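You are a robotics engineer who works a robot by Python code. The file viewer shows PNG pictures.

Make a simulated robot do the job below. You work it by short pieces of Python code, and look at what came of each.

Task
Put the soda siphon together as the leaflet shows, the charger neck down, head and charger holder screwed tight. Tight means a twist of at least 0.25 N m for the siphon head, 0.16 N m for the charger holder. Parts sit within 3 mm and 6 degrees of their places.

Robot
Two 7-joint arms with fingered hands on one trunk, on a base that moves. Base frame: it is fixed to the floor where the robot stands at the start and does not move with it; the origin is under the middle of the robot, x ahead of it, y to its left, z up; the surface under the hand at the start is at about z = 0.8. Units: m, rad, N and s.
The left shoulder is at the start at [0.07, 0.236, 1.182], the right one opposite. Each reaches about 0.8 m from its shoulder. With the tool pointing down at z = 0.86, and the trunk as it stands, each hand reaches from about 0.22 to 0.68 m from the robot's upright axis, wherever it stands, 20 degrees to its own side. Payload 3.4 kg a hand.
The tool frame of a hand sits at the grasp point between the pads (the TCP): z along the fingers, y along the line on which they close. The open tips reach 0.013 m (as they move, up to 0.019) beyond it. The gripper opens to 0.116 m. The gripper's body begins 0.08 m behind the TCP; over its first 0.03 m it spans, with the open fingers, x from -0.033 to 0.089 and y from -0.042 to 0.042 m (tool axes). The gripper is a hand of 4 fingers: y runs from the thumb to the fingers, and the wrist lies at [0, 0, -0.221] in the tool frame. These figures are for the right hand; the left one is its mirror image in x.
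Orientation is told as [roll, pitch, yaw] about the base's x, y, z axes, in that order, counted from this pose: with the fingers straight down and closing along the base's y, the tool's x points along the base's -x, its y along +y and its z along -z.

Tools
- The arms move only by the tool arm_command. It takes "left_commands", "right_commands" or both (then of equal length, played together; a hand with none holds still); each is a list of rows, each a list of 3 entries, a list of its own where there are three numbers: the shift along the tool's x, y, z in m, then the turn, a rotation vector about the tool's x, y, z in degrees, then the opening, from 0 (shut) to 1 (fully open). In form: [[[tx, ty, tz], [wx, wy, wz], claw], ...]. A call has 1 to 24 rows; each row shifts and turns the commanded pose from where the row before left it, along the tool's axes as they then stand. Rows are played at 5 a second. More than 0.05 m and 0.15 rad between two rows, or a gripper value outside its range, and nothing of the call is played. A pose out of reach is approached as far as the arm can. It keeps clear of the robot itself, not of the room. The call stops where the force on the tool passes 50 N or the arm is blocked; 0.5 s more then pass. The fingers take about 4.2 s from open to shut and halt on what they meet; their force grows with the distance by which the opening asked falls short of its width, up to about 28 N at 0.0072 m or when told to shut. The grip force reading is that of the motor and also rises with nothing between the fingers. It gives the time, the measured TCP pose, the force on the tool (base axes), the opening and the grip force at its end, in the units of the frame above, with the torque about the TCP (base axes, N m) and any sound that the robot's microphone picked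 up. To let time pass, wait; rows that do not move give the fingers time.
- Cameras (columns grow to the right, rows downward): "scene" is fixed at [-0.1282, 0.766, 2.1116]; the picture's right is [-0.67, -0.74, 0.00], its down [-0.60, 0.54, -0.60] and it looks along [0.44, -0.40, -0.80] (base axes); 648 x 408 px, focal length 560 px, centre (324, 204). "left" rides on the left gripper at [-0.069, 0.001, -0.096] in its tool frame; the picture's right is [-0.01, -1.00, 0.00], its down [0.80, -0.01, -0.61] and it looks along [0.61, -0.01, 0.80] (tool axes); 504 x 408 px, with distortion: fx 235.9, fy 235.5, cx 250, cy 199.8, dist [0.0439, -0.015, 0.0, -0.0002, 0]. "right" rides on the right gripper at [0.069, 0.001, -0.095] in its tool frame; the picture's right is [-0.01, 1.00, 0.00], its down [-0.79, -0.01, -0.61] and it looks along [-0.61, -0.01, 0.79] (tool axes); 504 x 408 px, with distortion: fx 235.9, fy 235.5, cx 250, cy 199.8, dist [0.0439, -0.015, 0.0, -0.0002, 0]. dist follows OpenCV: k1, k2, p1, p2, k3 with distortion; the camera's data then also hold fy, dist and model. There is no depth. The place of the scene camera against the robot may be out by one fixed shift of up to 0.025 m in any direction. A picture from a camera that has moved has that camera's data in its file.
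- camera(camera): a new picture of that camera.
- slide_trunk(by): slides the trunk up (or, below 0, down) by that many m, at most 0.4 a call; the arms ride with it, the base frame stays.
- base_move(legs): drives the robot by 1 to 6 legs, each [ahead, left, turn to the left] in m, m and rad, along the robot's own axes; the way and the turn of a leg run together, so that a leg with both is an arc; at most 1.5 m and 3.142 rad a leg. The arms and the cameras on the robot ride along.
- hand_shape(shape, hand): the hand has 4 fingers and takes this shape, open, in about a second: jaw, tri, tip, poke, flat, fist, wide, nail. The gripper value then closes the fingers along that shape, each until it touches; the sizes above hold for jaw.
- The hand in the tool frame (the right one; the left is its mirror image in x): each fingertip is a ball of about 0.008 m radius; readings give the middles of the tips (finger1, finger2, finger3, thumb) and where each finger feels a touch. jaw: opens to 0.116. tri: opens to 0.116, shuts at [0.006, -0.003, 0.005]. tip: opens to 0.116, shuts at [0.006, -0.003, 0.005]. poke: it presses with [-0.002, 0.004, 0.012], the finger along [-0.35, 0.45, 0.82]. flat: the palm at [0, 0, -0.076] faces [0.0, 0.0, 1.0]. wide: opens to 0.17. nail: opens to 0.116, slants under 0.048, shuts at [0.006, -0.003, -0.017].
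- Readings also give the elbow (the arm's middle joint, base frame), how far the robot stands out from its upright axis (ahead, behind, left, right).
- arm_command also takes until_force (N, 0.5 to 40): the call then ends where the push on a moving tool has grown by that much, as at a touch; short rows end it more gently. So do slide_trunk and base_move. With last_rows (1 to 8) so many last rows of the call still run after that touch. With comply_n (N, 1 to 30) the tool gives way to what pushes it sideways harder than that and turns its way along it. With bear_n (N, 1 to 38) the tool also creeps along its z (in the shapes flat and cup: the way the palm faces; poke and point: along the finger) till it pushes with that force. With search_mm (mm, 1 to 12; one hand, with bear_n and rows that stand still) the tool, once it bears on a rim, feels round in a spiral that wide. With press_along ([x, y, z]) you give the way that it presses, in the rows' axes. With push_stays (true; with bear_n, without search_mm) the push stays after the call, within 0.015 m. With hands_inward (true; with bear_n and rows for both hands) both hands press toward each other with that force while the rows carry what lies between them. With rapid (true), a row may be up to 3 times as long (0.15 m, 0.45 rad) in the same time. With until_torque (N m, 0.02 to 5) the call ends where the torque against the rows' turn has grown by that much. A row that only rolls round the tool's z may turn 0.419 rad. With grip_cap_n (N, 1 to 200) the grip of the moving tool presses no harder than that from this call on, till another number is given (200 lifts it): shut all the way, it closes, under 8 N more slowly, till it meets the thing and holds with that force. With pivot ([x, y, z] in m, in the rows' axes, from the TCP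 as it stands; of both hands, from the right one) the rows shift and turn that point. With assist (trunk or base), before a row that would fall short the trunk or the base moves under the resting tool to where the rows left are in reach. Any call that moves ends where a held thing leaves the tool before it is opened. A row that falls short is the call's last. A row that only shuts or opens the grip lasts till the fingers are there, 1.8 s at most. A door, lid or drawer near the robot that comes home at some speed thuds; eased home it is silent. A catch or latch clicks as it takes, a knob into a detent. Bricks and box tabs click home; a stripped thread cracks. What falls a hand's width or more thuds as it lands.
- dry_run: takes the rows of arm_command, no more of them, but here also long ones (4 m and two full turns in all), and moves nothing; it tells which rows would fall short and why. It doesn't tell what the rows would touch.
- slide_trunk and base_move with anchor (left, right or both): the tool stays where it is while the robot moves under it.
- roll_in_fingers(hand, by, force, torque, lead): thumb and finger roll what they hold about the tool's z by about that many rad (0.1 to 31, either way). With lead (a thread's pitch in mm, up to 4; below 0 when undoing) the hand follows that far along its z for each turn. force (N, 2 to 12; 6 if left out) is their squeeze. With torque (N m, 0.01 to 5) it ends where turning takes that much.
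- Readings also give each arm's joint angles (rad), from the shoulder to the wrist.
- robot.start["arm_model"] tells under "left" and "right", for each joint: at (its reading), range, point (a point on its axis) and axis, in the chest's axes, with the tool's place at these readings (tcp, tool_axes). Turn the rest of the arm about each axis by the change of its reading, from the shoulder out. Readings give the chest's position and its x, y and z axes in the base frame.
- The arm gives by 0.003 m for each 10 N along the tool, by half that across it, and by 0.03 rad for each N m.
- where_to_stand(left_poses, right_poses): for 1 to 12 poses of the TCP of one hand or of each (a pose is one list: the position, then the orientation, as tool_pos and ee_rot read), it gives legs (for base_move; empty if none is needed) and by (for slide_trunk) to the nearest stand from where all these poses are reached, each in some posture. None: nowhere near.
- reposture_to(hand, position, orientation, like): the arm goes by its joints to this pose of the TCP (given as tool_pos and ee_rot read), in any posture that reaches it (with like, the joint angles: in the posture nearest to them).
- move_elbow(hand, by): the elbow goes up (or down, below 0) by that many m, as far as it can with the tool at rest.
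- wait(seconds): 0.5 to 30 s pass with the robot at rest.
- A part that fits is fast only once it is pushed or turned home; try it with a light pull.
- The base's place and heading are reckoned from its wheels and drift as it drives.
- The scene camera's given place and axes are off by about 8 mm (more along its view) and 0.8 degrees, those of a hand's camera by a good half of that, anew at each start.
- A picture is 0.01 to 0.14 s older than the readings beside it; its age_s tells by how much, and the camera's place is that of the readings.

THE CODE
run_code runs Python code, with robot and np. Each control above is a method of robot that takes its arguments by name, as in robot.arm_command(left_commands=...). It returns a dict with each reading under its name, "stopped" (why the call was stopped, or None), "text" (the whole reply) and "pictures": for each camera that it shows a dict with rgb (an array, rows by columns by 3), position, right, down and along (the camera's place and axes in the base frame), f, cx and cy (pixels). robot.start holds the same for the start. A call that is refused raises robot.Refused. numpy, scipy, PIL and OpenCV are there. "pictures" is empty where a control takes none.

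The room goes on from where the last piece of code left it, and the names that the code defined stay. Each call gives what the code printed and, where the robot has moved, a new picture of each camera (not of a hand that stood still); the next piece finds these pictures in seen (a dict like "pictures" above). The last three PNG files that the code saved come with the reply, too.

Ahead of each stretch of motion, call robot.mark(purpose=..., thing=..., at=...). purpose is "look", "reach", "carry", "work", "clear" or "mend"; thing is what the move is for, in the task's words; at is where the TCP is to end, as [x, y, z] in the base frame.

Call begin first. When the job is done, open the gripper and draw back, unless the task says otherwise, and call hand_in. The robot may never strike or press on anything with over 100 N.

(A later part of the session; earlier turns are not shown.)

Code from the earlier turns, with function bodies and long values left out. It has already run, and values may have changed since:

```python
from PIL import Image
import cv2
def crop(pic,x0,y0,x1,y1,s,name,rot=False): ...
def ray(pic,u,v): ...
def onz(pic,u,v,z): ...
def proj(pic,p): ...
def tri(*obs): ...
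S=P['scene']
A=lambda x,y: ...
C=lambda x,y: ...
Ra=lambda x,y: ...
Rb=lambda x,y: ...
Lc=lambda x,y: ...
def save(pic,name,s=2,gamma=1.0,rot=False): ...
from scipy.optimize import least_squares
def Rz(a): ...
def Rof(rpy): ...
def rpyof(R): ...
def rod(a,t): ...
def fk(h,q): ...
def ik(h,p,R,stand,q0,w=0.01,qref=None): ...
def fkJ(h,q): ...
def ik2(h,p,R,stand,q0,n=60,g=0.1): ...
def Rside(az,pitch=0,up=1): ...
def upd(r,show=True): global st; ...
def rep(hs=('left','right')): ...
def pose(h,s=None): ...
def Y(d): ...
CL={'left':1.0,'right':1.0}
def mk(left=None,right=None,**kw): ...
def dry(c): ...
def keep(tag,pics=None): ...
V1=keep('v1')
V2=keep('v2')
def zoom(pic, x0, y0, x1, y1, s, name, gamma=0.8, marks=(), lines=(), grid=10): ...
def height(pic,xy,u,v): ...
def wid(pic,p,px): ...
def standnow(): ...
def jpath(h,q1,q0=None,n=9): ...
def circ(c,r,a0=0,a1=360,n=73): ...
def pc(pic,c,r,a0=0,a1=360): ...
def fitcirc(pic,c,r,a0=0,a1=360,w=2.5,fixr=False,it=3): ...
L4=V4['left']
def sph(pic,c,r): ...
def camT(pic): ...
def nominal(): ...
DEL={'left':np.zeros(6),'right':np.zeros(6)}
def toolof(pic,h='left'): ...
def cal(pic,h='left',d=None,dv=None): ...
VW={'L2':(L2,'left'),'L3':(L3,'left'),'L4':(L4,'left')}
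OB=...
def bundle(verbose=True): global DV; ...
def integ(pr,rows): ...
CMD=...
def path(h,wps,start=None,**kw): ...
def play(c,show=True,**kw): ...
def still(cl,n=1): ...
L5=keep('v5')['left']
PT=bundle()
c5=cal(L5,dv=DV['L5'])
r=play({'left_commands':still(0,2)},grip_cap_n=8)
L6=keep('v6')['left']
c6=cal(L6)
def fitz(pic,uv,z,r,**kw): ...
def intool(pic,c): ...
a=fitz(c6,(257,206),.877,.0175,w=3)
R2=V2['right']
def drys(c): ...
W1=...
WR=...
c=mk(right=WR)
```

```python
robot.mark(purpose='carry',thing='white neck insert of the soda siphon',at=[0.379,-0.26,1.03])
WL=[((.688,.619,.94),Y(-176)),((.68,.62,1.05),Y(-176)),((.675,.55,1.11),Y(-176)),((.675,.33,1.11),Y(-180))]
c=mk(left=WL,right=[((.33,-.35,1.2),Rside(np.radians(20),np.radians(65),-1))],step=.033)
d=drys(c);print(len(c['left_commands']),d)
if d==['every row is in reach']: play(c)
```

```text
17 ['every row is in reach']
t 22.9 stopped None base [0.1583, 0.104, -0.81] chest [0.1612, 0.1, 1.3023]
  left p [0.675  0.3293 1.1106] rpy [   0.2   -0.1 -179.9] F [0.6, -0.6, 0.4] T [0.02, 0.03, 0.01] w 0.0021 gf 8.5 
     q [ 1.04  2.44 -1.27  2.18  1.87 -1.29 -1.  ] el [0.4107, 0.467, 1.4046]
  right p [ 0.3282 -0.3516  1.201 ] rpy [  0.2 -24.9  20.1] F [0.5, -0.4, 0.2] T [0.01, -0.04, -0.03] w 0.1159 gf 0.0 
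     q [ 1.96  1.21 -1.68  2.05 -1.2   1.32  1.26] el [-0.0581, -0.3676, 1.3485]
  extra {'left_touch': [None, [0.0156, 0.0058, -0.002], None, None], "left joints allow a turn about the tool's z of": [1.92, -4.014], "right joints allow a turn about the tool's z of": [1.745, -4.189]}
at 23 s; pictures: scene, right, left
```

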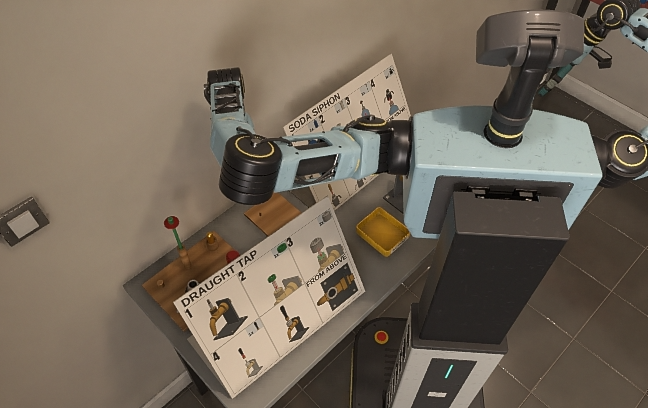

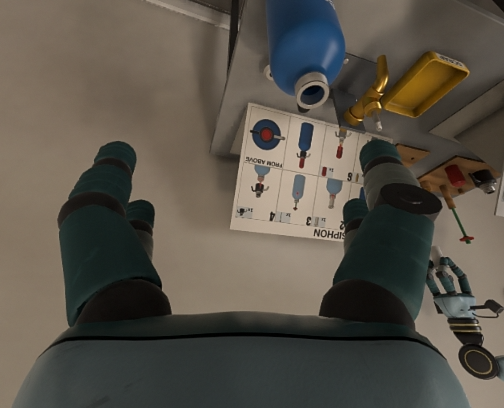

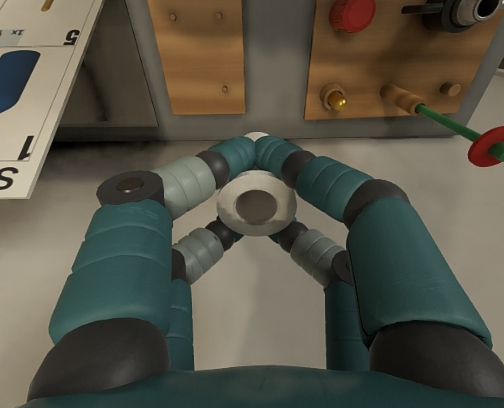

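```python
V7=keep('v7');L7=V7['left'];R7=V7['right']
zoom(R7,280,55,350,125,14,'a.png');zoom(L7,290,0,504,180,6,'b.png')
print(height(R7,(.379,-.26),312.5,95))
print('leaf1TL',tri((cal(L7),27,198),(V1['right'],345.7,191.5)))
zoom(R7,80,125,420,250,4,'c.png',grid=20,lines=[sph(cal(R7,'right'),cal(R7,'right')['tp']+cal(R7,'right')['tR']@np.array([x,y,.005]),.008) for x in(-.019,.019) for y in (-.066,.066)])
```

```text
[ 0.3781 -0.259   1.0321]
leaf1TL (array([0.7178, 0.1633, 1.0641]), [0.0005, 0.0005])
at 23 s; pictures: a.png, b.png, c.png
```

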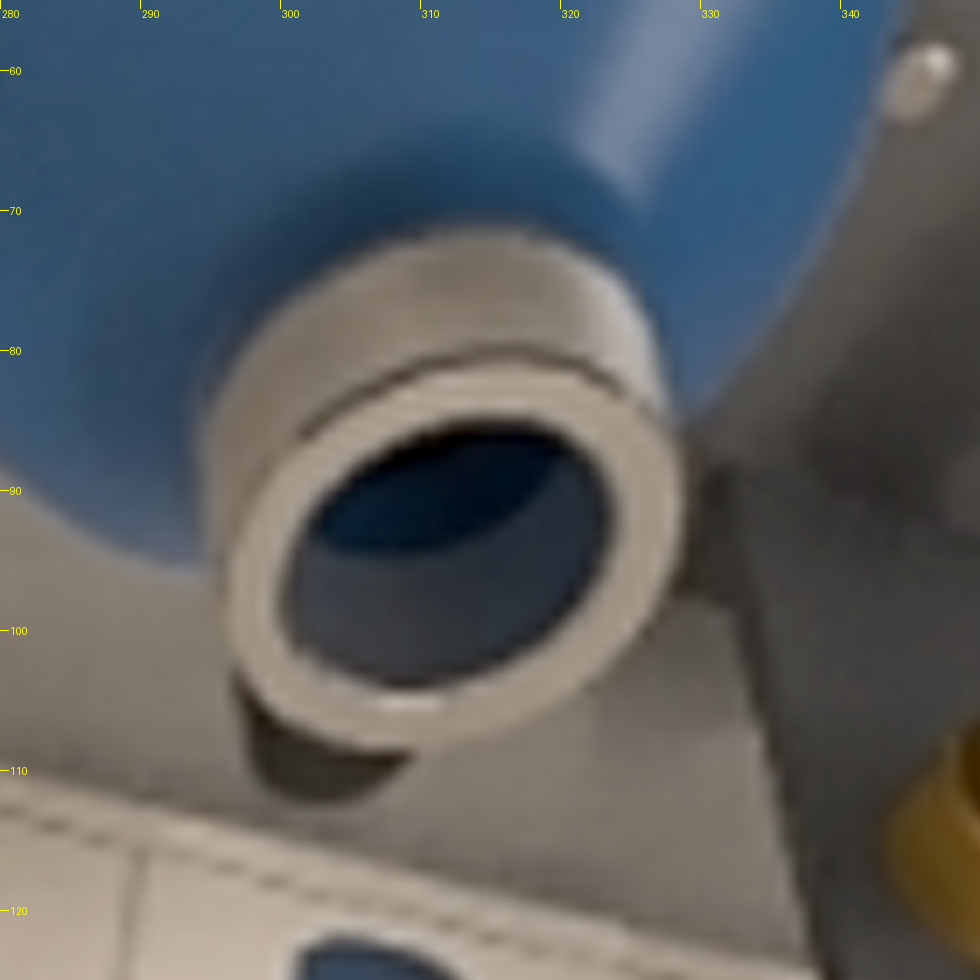

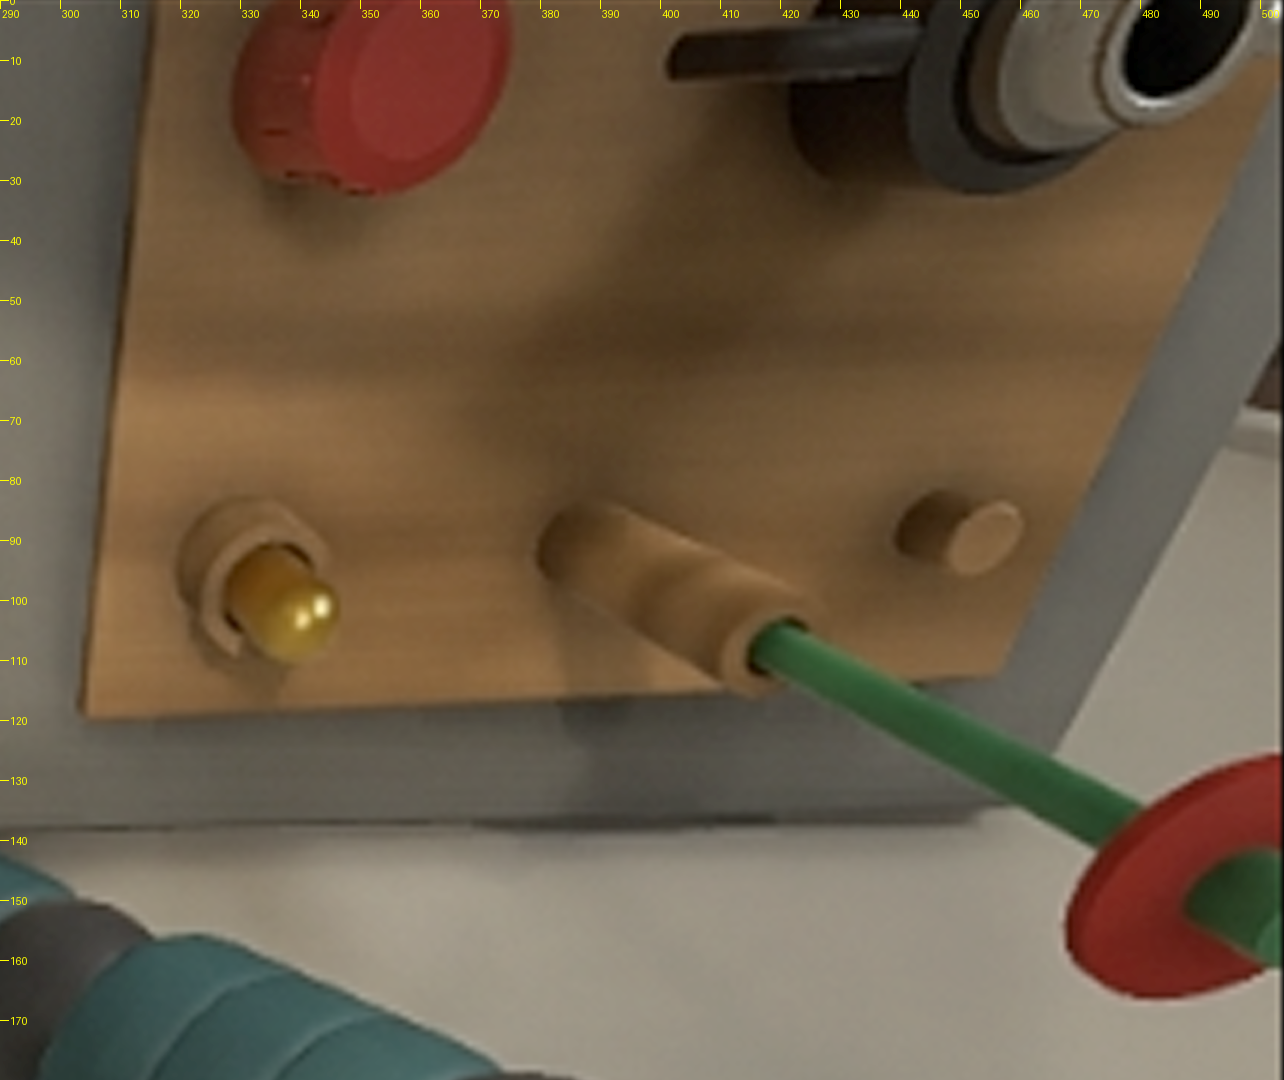

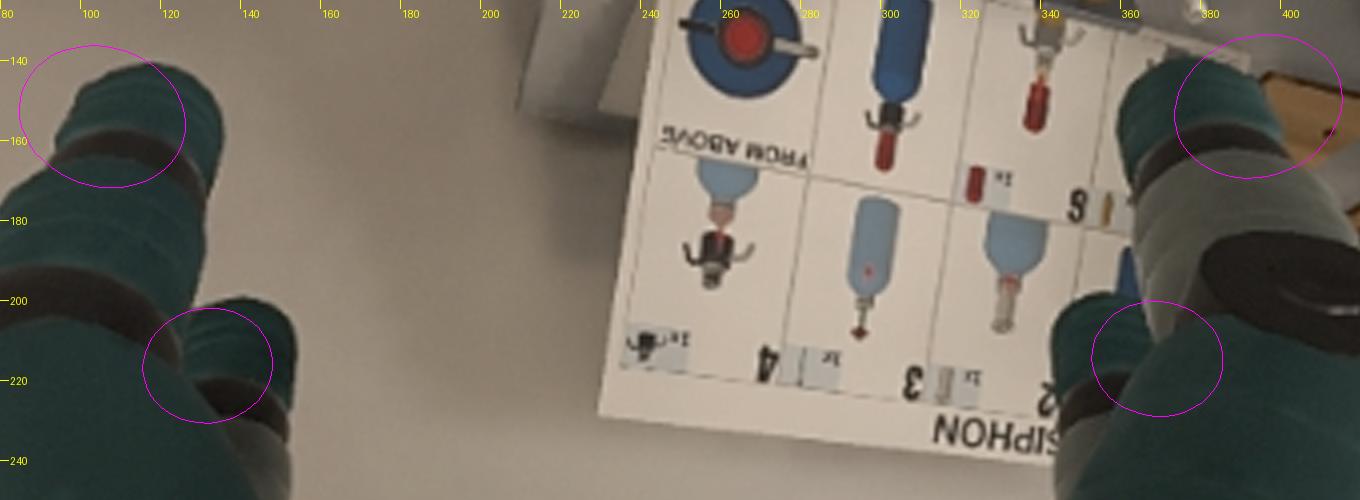

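```python
robot.mark(purpose='carry',thing='white neck insert of the soda siphon',at=[0.379,-0.26,1.045])
c=mk(left=[((.655,.15,1.14),Y(-190)),((.56,-.06,1.15),Y(-205)),((.412,-.238,1.125),Y(-215))],right=[((.255,-.312,1.045),Rside(np.radians(23),np.radians(25),-1))])
d=drys(c);print(len(c['left_commands']),d)
if d==['every row is in reach']: play(c)
```

```text
18 ['every row is in reach']
t 27.9 stopped None base [0.1583, 0.104, -0.81] chest [0.1605, 0.0958, 1.3034]
  left p [ 0.4125 -0.2385  1.1216] rpy [  0.    0.1 145.2] F [0.0, 0.1, 0.1] T [0.03, 0.0, 0.03] w 0.0018 gf 7.9 
     q [ 1.54  0.13 -1.41  1.56  1.53 -1.73  0.06] el [0.5762, 0.0184, 1.2959]
  right p [ 0.2516 -0.3129  1.0446] rpy [ -0.1 -65.   23. ] F [0.5, 0.2, 0.3] T [0.01, -0.01, 0.0] w 0.1159 gf 0.0 
     q [ 1.66  1.77 -2.23  2.18 -0.51  0.64 -0.18] el [-0.1799, -0.2822, 1.2808]
  extra {'left_touch': [None, [0.0157, 0.0058, -0.0024], None, None], "left joints allow a turn about the tool's z of": [2.967, -2.967], "right joints allow a turn about the tool's z of": [3.316, -2.967]}
at 28 s; pictures: scene, right, left
```

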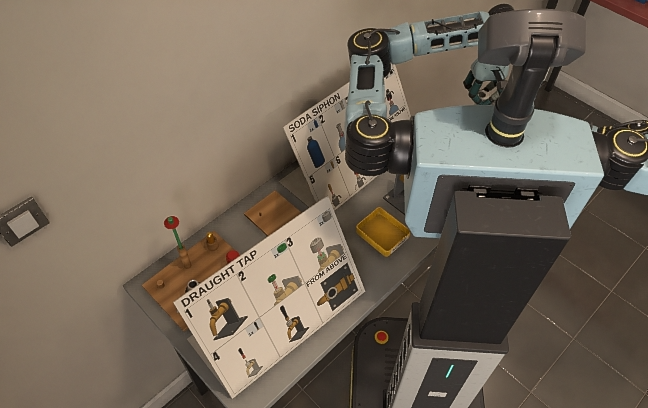

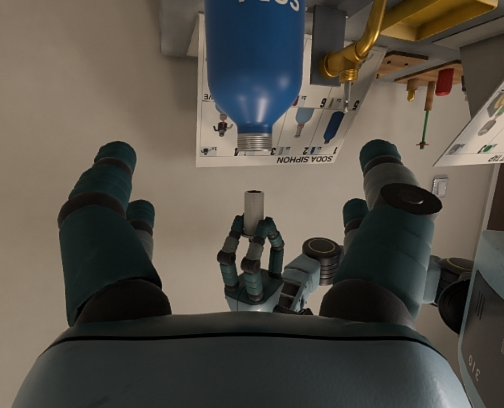

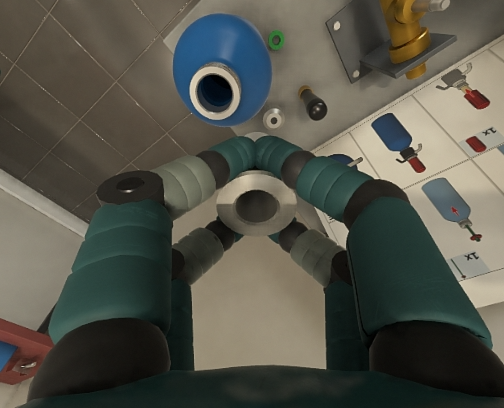

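```python
V8=keep('v8');L8=V8['left'];R8=V8['right'];c8=cal(L8);r8=cal(R8,'right')
print(c8['tp'],np.degrees(rpyof(c8['tR'])),r8['tp'],r8['position'])
n0=onz(c8,214,93,1.032);a=fitcirc(c8,n0,.0135);b=fitcirc(c8,a[0],.0185);print(a,b)
a7=fitcirc(R7,onz(R7,312,94.5,1.032),.0135);print(a7)
f=fitz(c8,(257,206),c8['tp'][2]+.0146,.0175);print('flange',intool(c8,f[0]))
zoom(L8,160,0,330,160,6,'a.png',lines=[pc(c8,a[0],a[1]),pc(c8,b[0],b[1]),pc(c8,f[0]-[0,0,.056],.012)])
zoom(R8,200,110,310,270,8,'b.png',gamma=.6)
```

```text
[ 0.4107 -0.2388  1.1229] [  0.0846   0.0718 145.2748] [ 0.2525 -0.3133  1.0458] [ 0.1459 -0.3579  1.0239]
(array([ 0.3748, -0.2513,  1.032 ]), np.float64(0.013276068468482177), array([214.0555,  93.6337]), np.float64(0.00014374688256734314)) (array([ 0.3753, -0.2516,  1.032 ]), np.float64(0.01807122519817734), array([214.2445,  94.5205]), np.float64(7.056149865726849e-05))
(array([ 0.3783, -0.2595,  1.032 ]), np.float64(0.012732063684080008), array([311.9834,  95.006 ]), np.float64(0.00011008259852621043))
flange [-0.0019  0.001  -0.0147]
at 28 s; pictures: a.png, b.png
```

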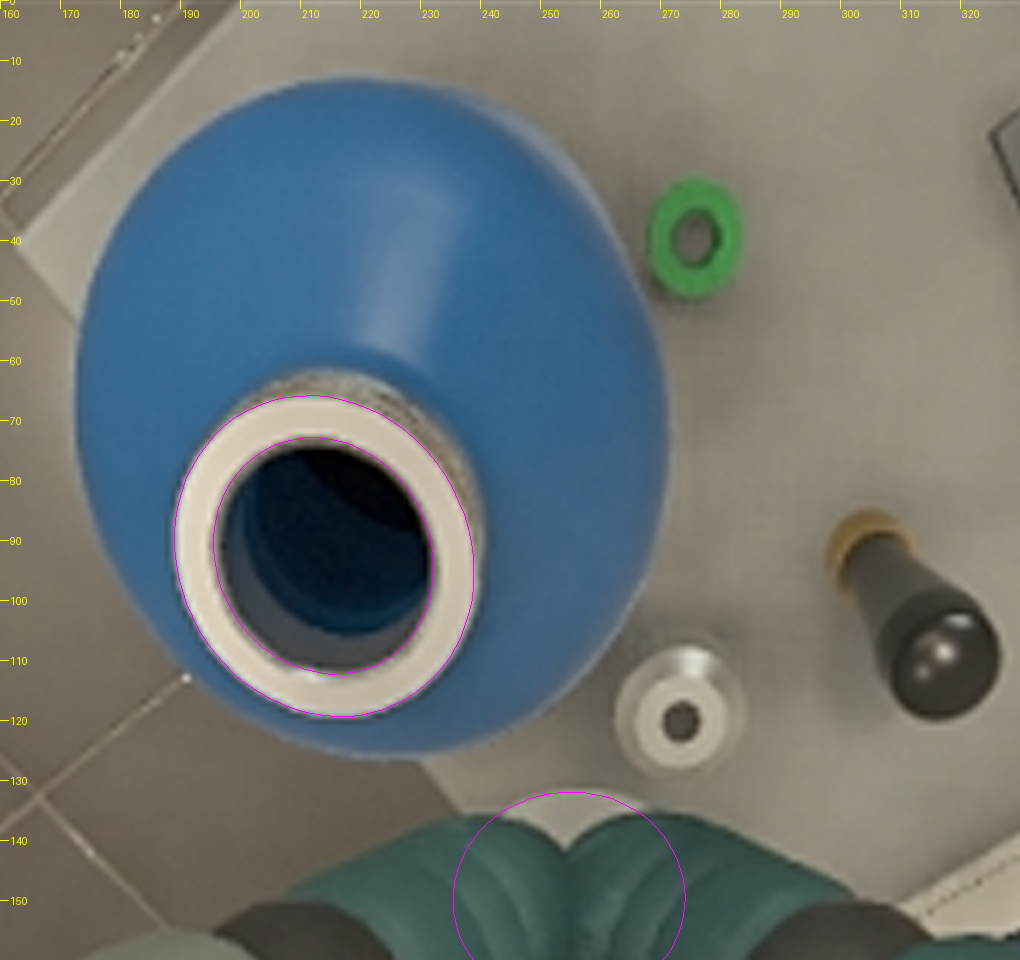

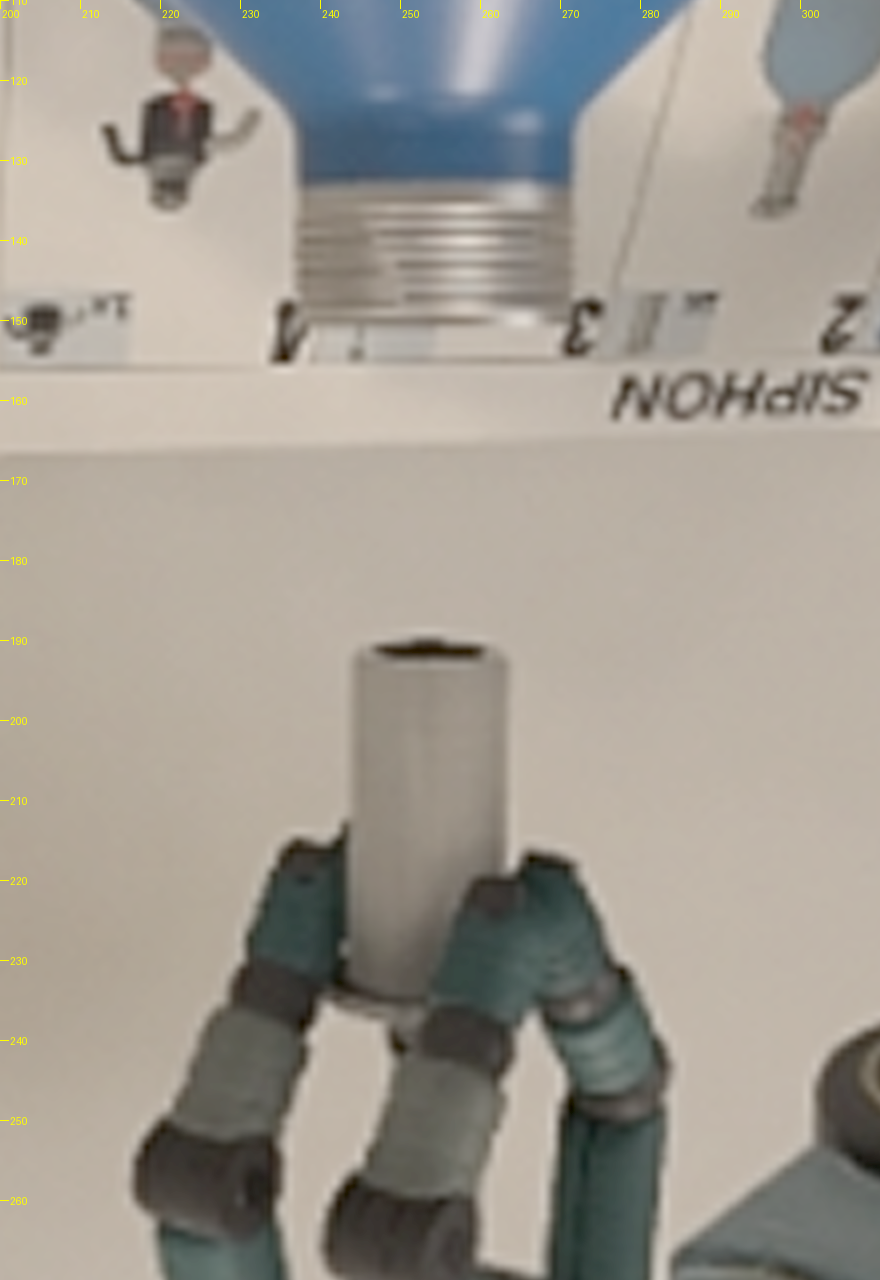

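```python
def corner(pic,u,v,w=3):
    g=cv2.cvtColor(pic['rgb'],cv2.COLOR_RGB2GRAY);c=np.array([[[u,v]]],np.float32)
    cv2.cornerSubPix(g,c,(w,w),(-1,-1),(3,40,.01));return c[0,0].astype(float)
def montage(items,name,s=12,w=12):
    ims=[]
    for pic,u,v in items:
        zoom(pic,round(u)-w,round(v)-w,round(u)+w,round(v)+w,s,'/tmp/t.png',marks=[(u,v)],grid=5);ims.append(np.array(Image.open('/tmp/t.png')))
    while len(ims)%5: ims.append(ims[0]*0)
    Image.fromarray(np.vstack([np.hstack(ims[i:i+5]) for i in range(0,len(ims),5)])).save(name)
VW.update(L7=(L7,'left'),L8=(L8,'left'),R2=(R2,'right'),R7=(R7,'right'),R8=(R8,'right'))
new=[('lTL','L7',27,198),('lTL','R8',335,163),('lTR','R7',229.5,228.5),('lTR','R8',196,167),('lTR','R2',352,162),('lBR','R2',280,74),('lBR','R7',248,103)]
new=[(n,v,*corner(VW[v][0],u,w),.6) for n,v,u,w in new]
new+=[('neck','L8',214.2,94.3,.4),('neck','R7',312.0,95.0,.4),('neck','R8',254.2,149.8,.4),('nut','L8',273.5,120,.4),('nut','R2',253.3,34.3,.4),('ball','L8',317.3,109.5,.7),('ball','R2',276.3,4.,1),
 ('bc1','L7',304,119.3,.6),('bc2','L7',456.5,112,.7),('chg','L7',338.8,102.5,.7),('rtop','R8',422.7,148.5,1)]
montage([(VW[o[1]][0],o[2],o[3]) for o in new],'a.png');print(new[:7])
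```

```text
[('lTL', 'L7', np.float64(27.0), np.float64(198.0), 0.6), ('lTL', 'R8', np.float64(335.0), np.float64(163.0), 0.6), ('lTR', 'R7', np.float64(229.30670166015625), np.float64(228.52496337890625), 0.6), ('lTR', 'R8', np.float64(195.48313903808594), np.float64(166.51007080078125), 0.6), ('lTR', 'R2', np.float64(352.2437438964844), np.float64(162.70425415039062), 0.6), ('lBR', 'R2', np.float64(279.149169921875), np.float64(74.55119323730469), 0.6), ('lBR', 'R7', np.float64(247.77175903320312), np.float64(102.20990753173828), 0.6)]
at 28 s; pictures: t.png, a.png
```

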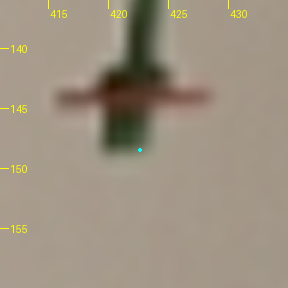

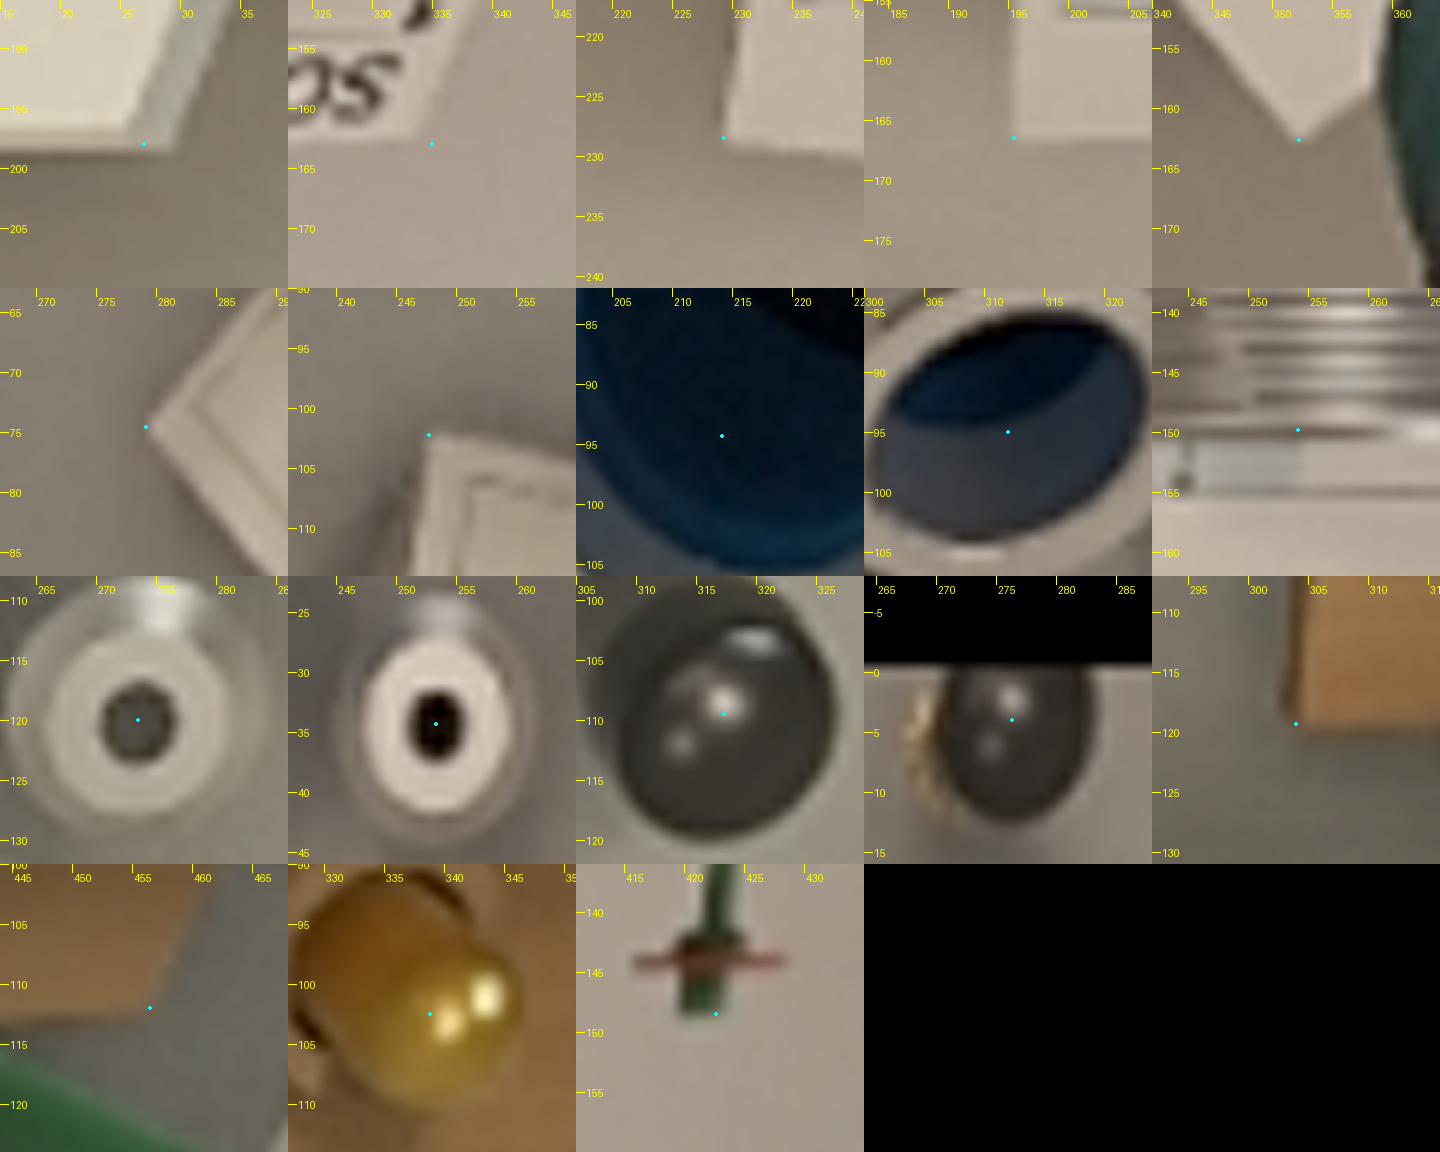

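```python
new[0]=('lTL','L7',25.3,196.5,.6);new[1]=('lTL','R8',333.5,162.3,.6);new[-1]=('rtop','R8',421.3,148.5,.8);new[12]=('ball','L8',317.3,110,.7)
OB+=new
# tips: view, tool point, side(+1: right edge seen, -1: left edge), edge u, top v
TIP2=[('L4',(-.019,.0341,.005),1,200.3,133.3),('L4',(-.019,-.0341,.005),-1,317,135.3),('L4',(.019,.0341,.005),1,208.2,199.7),('L4',(.019,-.0341,.005),-1,304.5,200.7),
('R7',(.019,-.066,.005),1,136,140.5),('R7',(.019,.066,.005),-1,359,139.3),('R7',(-.019,-.066,.005),1,154.5,199),('R7',(-.019,.066,.005),-1,342.5,197.8)]
HELD=[('L8',(-.001,.0005,.042),'R8',253.7,191.8,1.2),('L8',(-.0005,.0003,-.0146),'L8',*f[1],2.)]
def bundle(verbose=True):
    names=sorted({o[0] for o in OB});vs=sorted({o[1] for o in OB}|{o[0] for o in HELD}|{o[2] for o in HELD})
    X0=np.concatenate([tri(*[(VW[o[1]][0],o[2],o[3]) for o in OB if o[0]==n])[0] for n in names])
    def f(x):
        d={'left':x[:6],'right':x[6:12]};dv=x[12:12+6*len(vs)].reshape(-1,6);X=x[12+6*len(vs):].reshape(-1,3)
        cams={v:cal(VW[v][0],VW[v][1],d[VW[v][1]],dv[i]) for i,v in enumerate(vs)}
        r=[(proj(cams[v],X[names.index(n)])-(u,w))/s for n,v,u,w,s in OB]
        for v,t,sd,ue,vt in TIP2:
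            c=cams[v];a=np.array(sph(c,c['tp']+c['tR']@np.array(t),.008))
            r.append([((a[:,0].max() if sd>0 else a[:,0].min())-ue)/1.,(a[:,1].min()-vt)/1.5])
        for v,t,v2,u,w,s in HELD: r.append((proj(cams[v2],cams[v]['tp']+cams[v]['tR']@np.array(t))-(u,w))/s)
        sg=np.r_[[.004]*3,[.006]*3]
        r+=[x[:6]/sg,x[6:12]/sg,(dv/np.r_[[.0008]*3,[.002]*3]).ravel()]
        return np.concatenate(r)
    o=least_squares(f,np.r_[DEL['left'],DEL['right'],np.zeros(6*len(vs)),X0],x_scale=1e-3,max_nfev=6)
    cov=np.sqrt(np.diag(np.linalg.inv(o.jac.T@o.jac)));DEL['left']=o.x[:6];DEL['right']=o.x[6:12];k=12+6*len(vs)
    PT={n:o.x[k+3*i:k+3*i+3] for i,n in enumerate(names)}
    global DV;DV={v:o.x[12+6*i:18+6*i] for i,v in enumerate(vs)}
    print('cost',o.cost,'\nL',o.x[:6],cov[:6],'\nR',o.x[6:12],cov[6:12])
    if verbose:
        for i,n in enumerate(names): print(n,PT[n],cov[k+3*i:k+3*i+3])
        for v in vs: print(v,DV[v])
        print([(a[0],a[1],o.fun[2*i:2*i+2].round(1)) for i,a in enumerate(OB) if abs(o.fun[2*i:2*i+2]).max()>1.5],o.fun[2*len(OB):2*len(OB)+20].round(1))
    return PT
PT=bundle()
c8=cal(L8,dv=DV['L8']);print(fitcirc(c8,PT['neck'],.0135),fitcirc(c8,PT['neck'],.018));f=fitz(c8,(257,206),c8['tp'][2]+.0146,.0175);print('flange',intool(c8,f[0]))
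for v in ('L3','L4','L5'): print(fitcirc(cal(VW[v][0],dv=DV[v]),PT['white'],.0175)[1])
```

```text
cost 18.094556486501016 
L [ 0.0028  0.0033  0.0038 -0.0048  0.002  -0.004 ] [0.0006 0.0004 0.0008 0.0025 0.0025 0.0033] 
R [ 0.0061  0.0006 -0.0105 -0.0024  0.0016 -0.0051] [0.0006 0.0005 0.0006 0.0023 0.0028 0.0032]
ball [ 0.4792 -0.1877  0.9032] [0.0022 0.0012 0.0063]
bc1 [0.7405 0.4143 0.8083] [0.0009 0.001  0.0016]
bc2 [0.7262 0.6517 0.8119] [0.0015 0.0009 0.0027]
chg [0.6988 0.4456 0.8656] [0.0009 0.0009 0.0019]
lBR [ 0.5815 -0.262   0.8079] [0.0025 0.0015 0.0043]
lTL [0.7154 0.1659 1.0654] [0.0014 0.0019 0.0017]
lTR [ 0.7312 -0.2556  1.066 ] [0.0021 0.0012 0.0019]
neck [ 0.3767 -0.2536  1.0245] [0.0007 0.0006 0.0008]
nut [ 0.4817 -0.2479  0.8352] [0.0018 0.0012 0.0061]
rtop [0.694  0.5298 1.0271] [0.0008 0.0007 0.0013]
tc [0.7667 0.6889 0.7989] [0.0023 0.0016 0.0036]
white [0.6895 0.6153 0.8687] [0.001  0.0006 0.0017]
L2 [-0.0001 -0.0001 -0.     -0.0002 -0.0006  0.0008]
L3 [ 0.0009  0.      0.0003 -0.     -0.001   0.0004]
L4 [ 0.0001  0.0002  0.0002 -0.      0.0004 -0.0007]
L5 [-0.0006 -0.0005 -0.0005  0.     -0.     -0.    ]
L7 [-0.0002  0.0003  0.0002  0.0007  0.0004  0.0001]
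L8 [ 0.0003 -0.0003 -0.0006 -0.0003 -0.0001 -0.    ]
R2 [ 0.      0.0001 -0.      0.0002 -0.     -0.    ]
R7 [-0.0001  0.     -0.      0.0001 -0.      0.0004]
R8 [-0.0003  0.0002  0.0004 -0.0004  0.      0.0001]
[('bc1', 'L2', array([-1.5,  0.6]))] [ 0.6 -1.  -0.8 -1.   0.6  0.1 -0.9  0.5 -0.1 -0.4  0.2 -0.5 -0.3  0.4
 -0.3  0.5  0.3  1.5  0.7  1.5]
(array([ 0.3762, -0.2534,  1.0245]), np.float64(0.013681377376942774), array([214.0517,  93.6368]), np.float64(0.00015770276290918202)) (array([ 0.3768, -0.2537,  1.0245]), np.float64(0.018618958156305664), array([214.2393,  94.5177]), np.float64(7.37964461479737e-05))
flange [-0.0011  0.0009 -0.0132]
0.01791289186109913
0.017778154487984206
0.01754030302342862
at 28 s; pictures: none, as the robot has not moved
```

```python
NECK=PT['neck'].copy()
def rel(h,*ds,cl=None,**kw):
    p,R=CMD[h];return mk(**{h:[(p+np.array(d),R,CL[h] if cl is None else cl) for d in ds]},**kw)
tb=c8['tp']+c8['tR']@np.array([-.001,.0008,.043]);d=NECK+[0,0,.007]-tb;print(d)
r=play(rel('left',d*[1,1,.6],d,step=.012))
```

```text
[-0.0331 -0.0143 -0.0479]
t 29.9 stopped None base [0.1583, 0.104, -0.81] chest [0.1603, 0.0956, 1.3034]
  left p [ 0.3803 -0.2539  1.0769] rpy [  0.    0.1 145.2] F [0.5, 0.3, 0.5] T [-0.02, 0.01, 0.0] w 0.0018 gf 8.2 
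     q [ 1.47  0.02 -1.48  1.49  1.46 -1.65  0.09] el [0.5526, 0.0018, 1.2755]
  extra {'left_touch': [None, [0.0147, 0.0056, -0.0017], None, None], "left joints allow a turn about the tool's z of": [2.967, -2.967]}
at 30 s; pictures: scene, left
```

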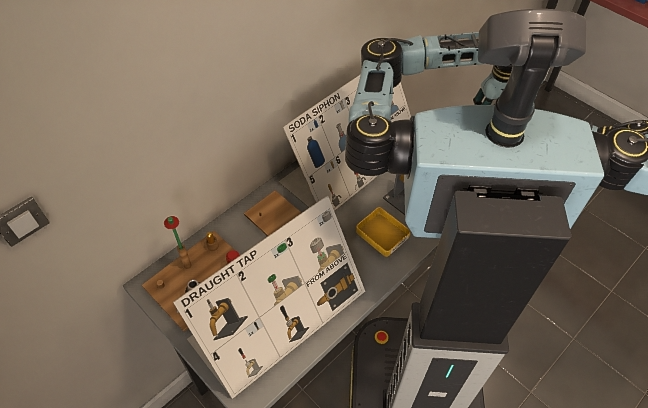

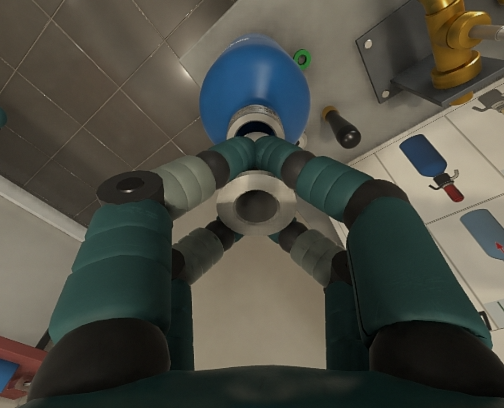

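```python
def snap(tag):
    pics={h:robot.camera(camera=h)['pictures'][h] for h in ('left','right')};keep(tag,pics)
    VW['L'+tag]=(pics['left'],'left');VW['R'+tag]=(pics['right'],'right')
    return cal(pics['left']),cal(pics['right'],'right')
c9,r9=snap('9');print(c9['tp'],CMD['left'][0])
a=fitcirc(c9,NECK,.0186,90,200,fixr=True);b=fitcirc(c9,a[0],.0135,100,190,fixr=True);print(a,b)
tb=c9['tp']+c9['tR']@np.array([-.001,.0008,.043]);t=fitcirc(c9,tb,.012,118,172,fixr=True,w=2);print('tube',tb,t)
zoom(c9,215,90,295,160,12,'a.png',lines=[pc(c9,a[0],.0186),pc(c9,t[0],.012),pc(c9,[*t[0][:2],NECK[2]],.012)])
zoom(r9,220,125,290,215,11,'b.png',gamma=.7,lines=[pc(r9,NECK,.0186),pc(r9,t[0],.012)])
```

```text
[ 0.3803 -0.2537  1.0771] [ 0.3789 -0.2523  1.0771]
(array([ 0.3777, -0.2529,  1.0245]), 0.0186, array([255.0345, 141.9673]), np.float64(8.04490262046615e-05)) (array([ 0.3771, -0.2526,  1.0245]), 0.0135, array([254.8352, 141.0764]), np.float64(5.743099955469056e-05))
tube [ 0.379  -0.2539  1.0341] (array([ 0.379 , -0.2529,  1.0341]), 0.012, array([256.4181, 150.1134]), np.float64(5.50962221904849e-05))
at 30 s; pictures: a.png, b.png
```

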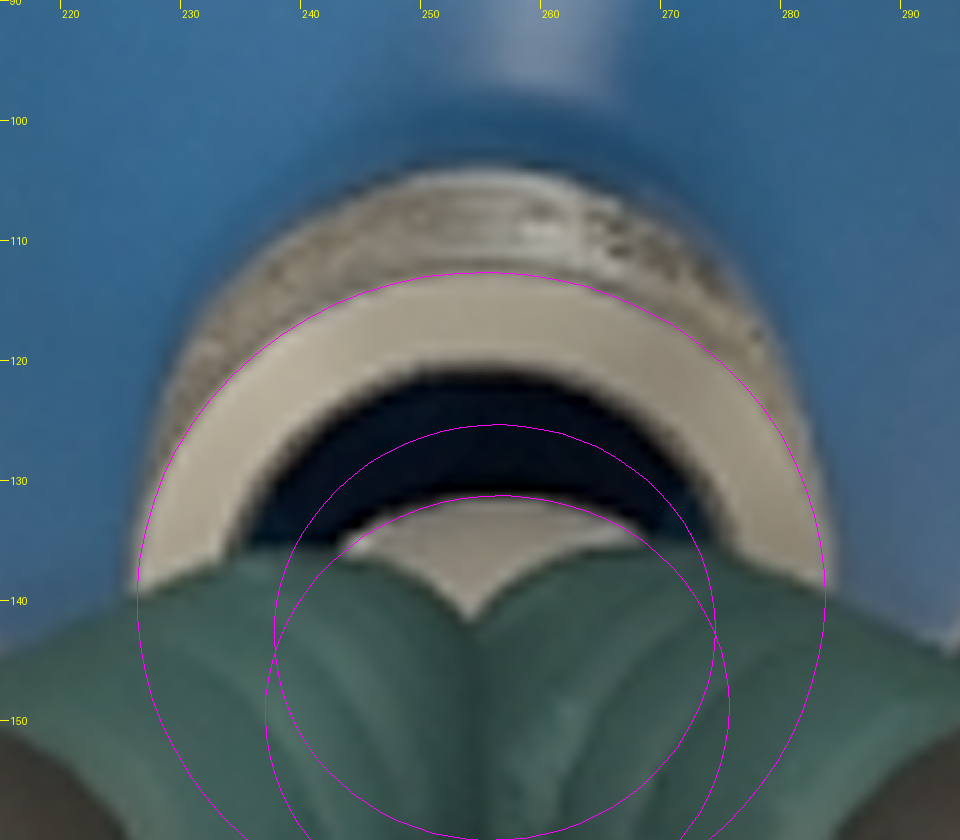

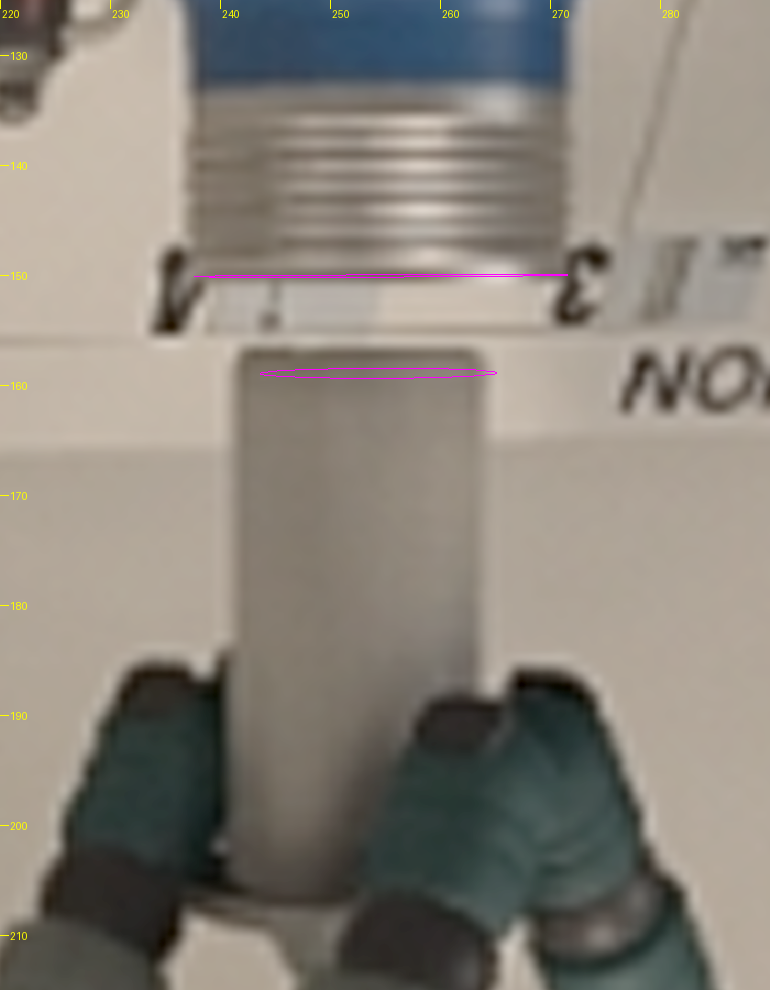

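```python
robot.mark(purpose='carry',thing='white neck insert of the soda siphon',at=[0.378,-0.253,1.042])
rows=rel('left',(-.0022,.0006,-.002),(-.0022,.0006,-.035),step=.0035)
r=play(rows,until_force=3)
c10,r10=snap('10');zoom(r10,210,105,300,215,9,'b.png',gamma=.7,lines=[pc(r10,NECK,.0186)])
```

```text
t 32.7 stopped None base [0.1583, 0.104, -0.81] chest [0.1613, 0.0963, 1.3022]
  left p [ 0.3773 -0.2527  1.0417] rpy [  0.    0.2 145.2] F [0.1, -0.2, 0.6] T [0.03, -0.03, 0.02] w 0.0038 gf 5.4 
     q [ 1.42  0.02 -1.54  1.49  1.42 -1.59  0.09] el [0.5515, 0.0018, 1.2608]
  extra {'left_touch': [None, [0.0144, 0.0063, -0.0023], None, None], "left joints allow a turn about the tool's z of": [2.967, -2.967]}
at 33 s; pictures: scene, left, b.png
```

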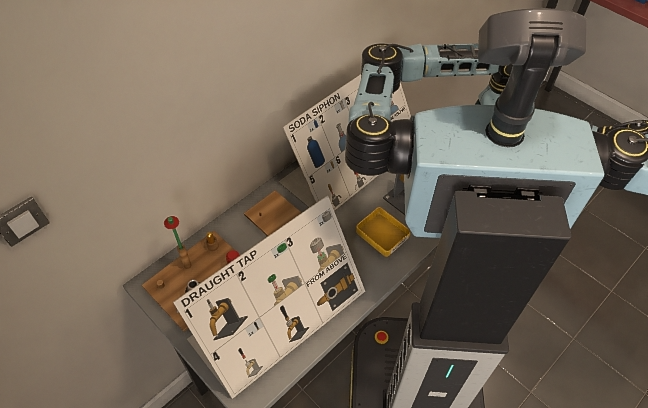

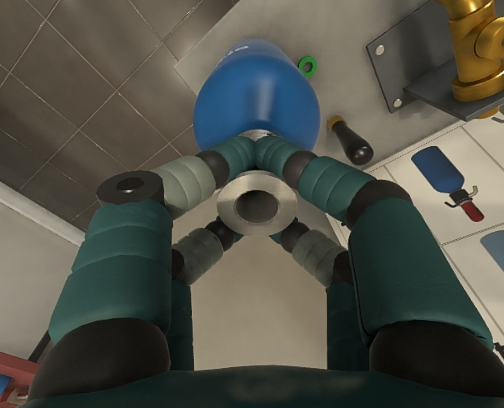

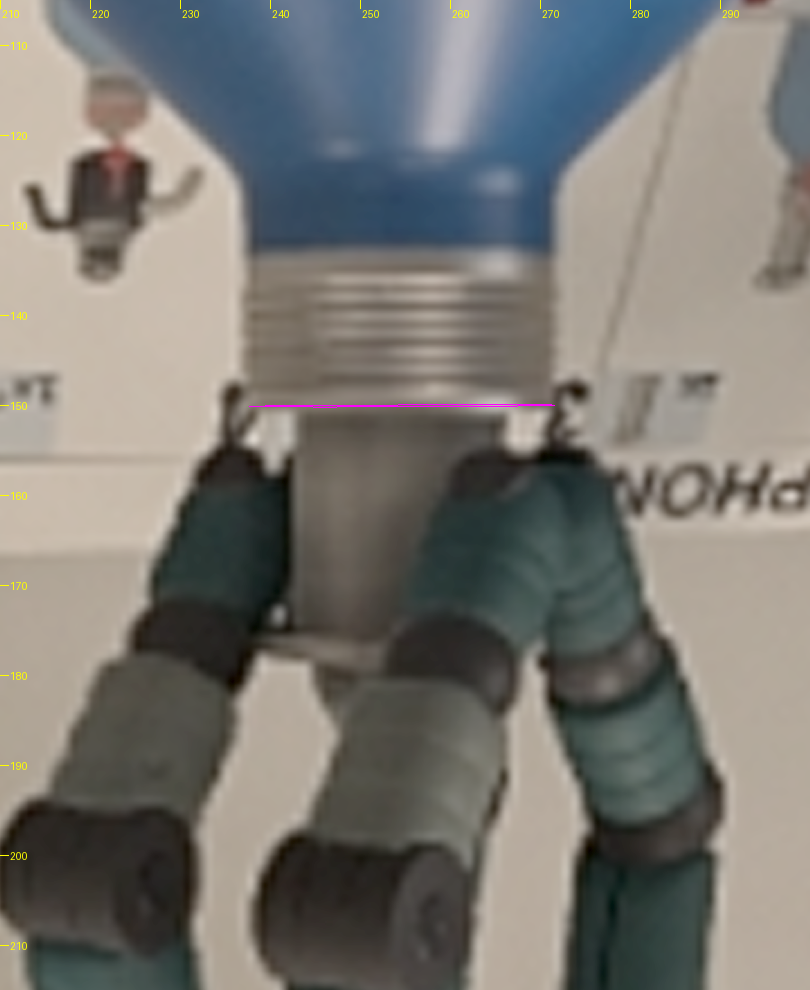

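```python
robot.mark(purpose='clear',thing='white neck insert of the soda siphon',at=[0.39,-0.24,1.10])
rows=[[[0,0,.001],[0,0,0],.04],[[0,0,.001],[0,0,0],.08],[[0,0,.001],[0,0,0],.12],[[0,0,.001],[0,0,0],.16],[[0,0,0],[0,0,0],.3]]
s=integ(CMD['left'],rows);CL['left']=.33
rows+=path('left',[(s[0]+[0,0,.03],None,.4),(s[0]+[.01,.01,.065],None,.5)],start=s,step=.02)
r=play({'left_commands':rows})
c11,r11=snap('11');zoom(r11,220,115,290,175,12,'b.png',gamma=.8,lines=[pc(r11,NECK,.0186)])
a=fitcirc(c11,NECK+[0,0,.002],.0095);b=fitcirc(c11,a[0],.0178);print(a,b)
u,v=a[2];zoom(c11,int(u)-40,int(v)-40,int(u)+40,int(v)+40,10,'a.png',lines=[pc(c11,a[0],a[1]),pc(c11,b[0],b[1])])
```

```text
t 35.6 stopped None base [0.1583, 0.104, -0.81] chest [0.1615, 0.0965, 1.3022]
  left p [ 0.3864 -0.2436  1.1022] rpy [  0.    0.1 145.2] F [0.3, -0.5, 0.1] T [0.01, 0.02, 0.01] w 0.057 gf 0.1 
     q [ 1.5   0.07 -1.43  1.55  1.5  -1.7   0.11] el [0.5624, 0.0022, 1.2859]
  extra {"left joints allow a turn about the tool's z of": [2.967, -2.967]}
(array([ 0.3764, -0.2526,  1.0265]), np.float64(0.009448588957151822), array([236.9744, 128.321 ]), np.float64(7.934812698226837e-05)) (array([ 0.3765, -0.2528,  1.0265]), np.float64(0.01819091315189541), array([236.8735, 128.6103]), np.float64(0.00012461468556131117))
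at 36 s; pictures: scene, left, b.png, a.png
```

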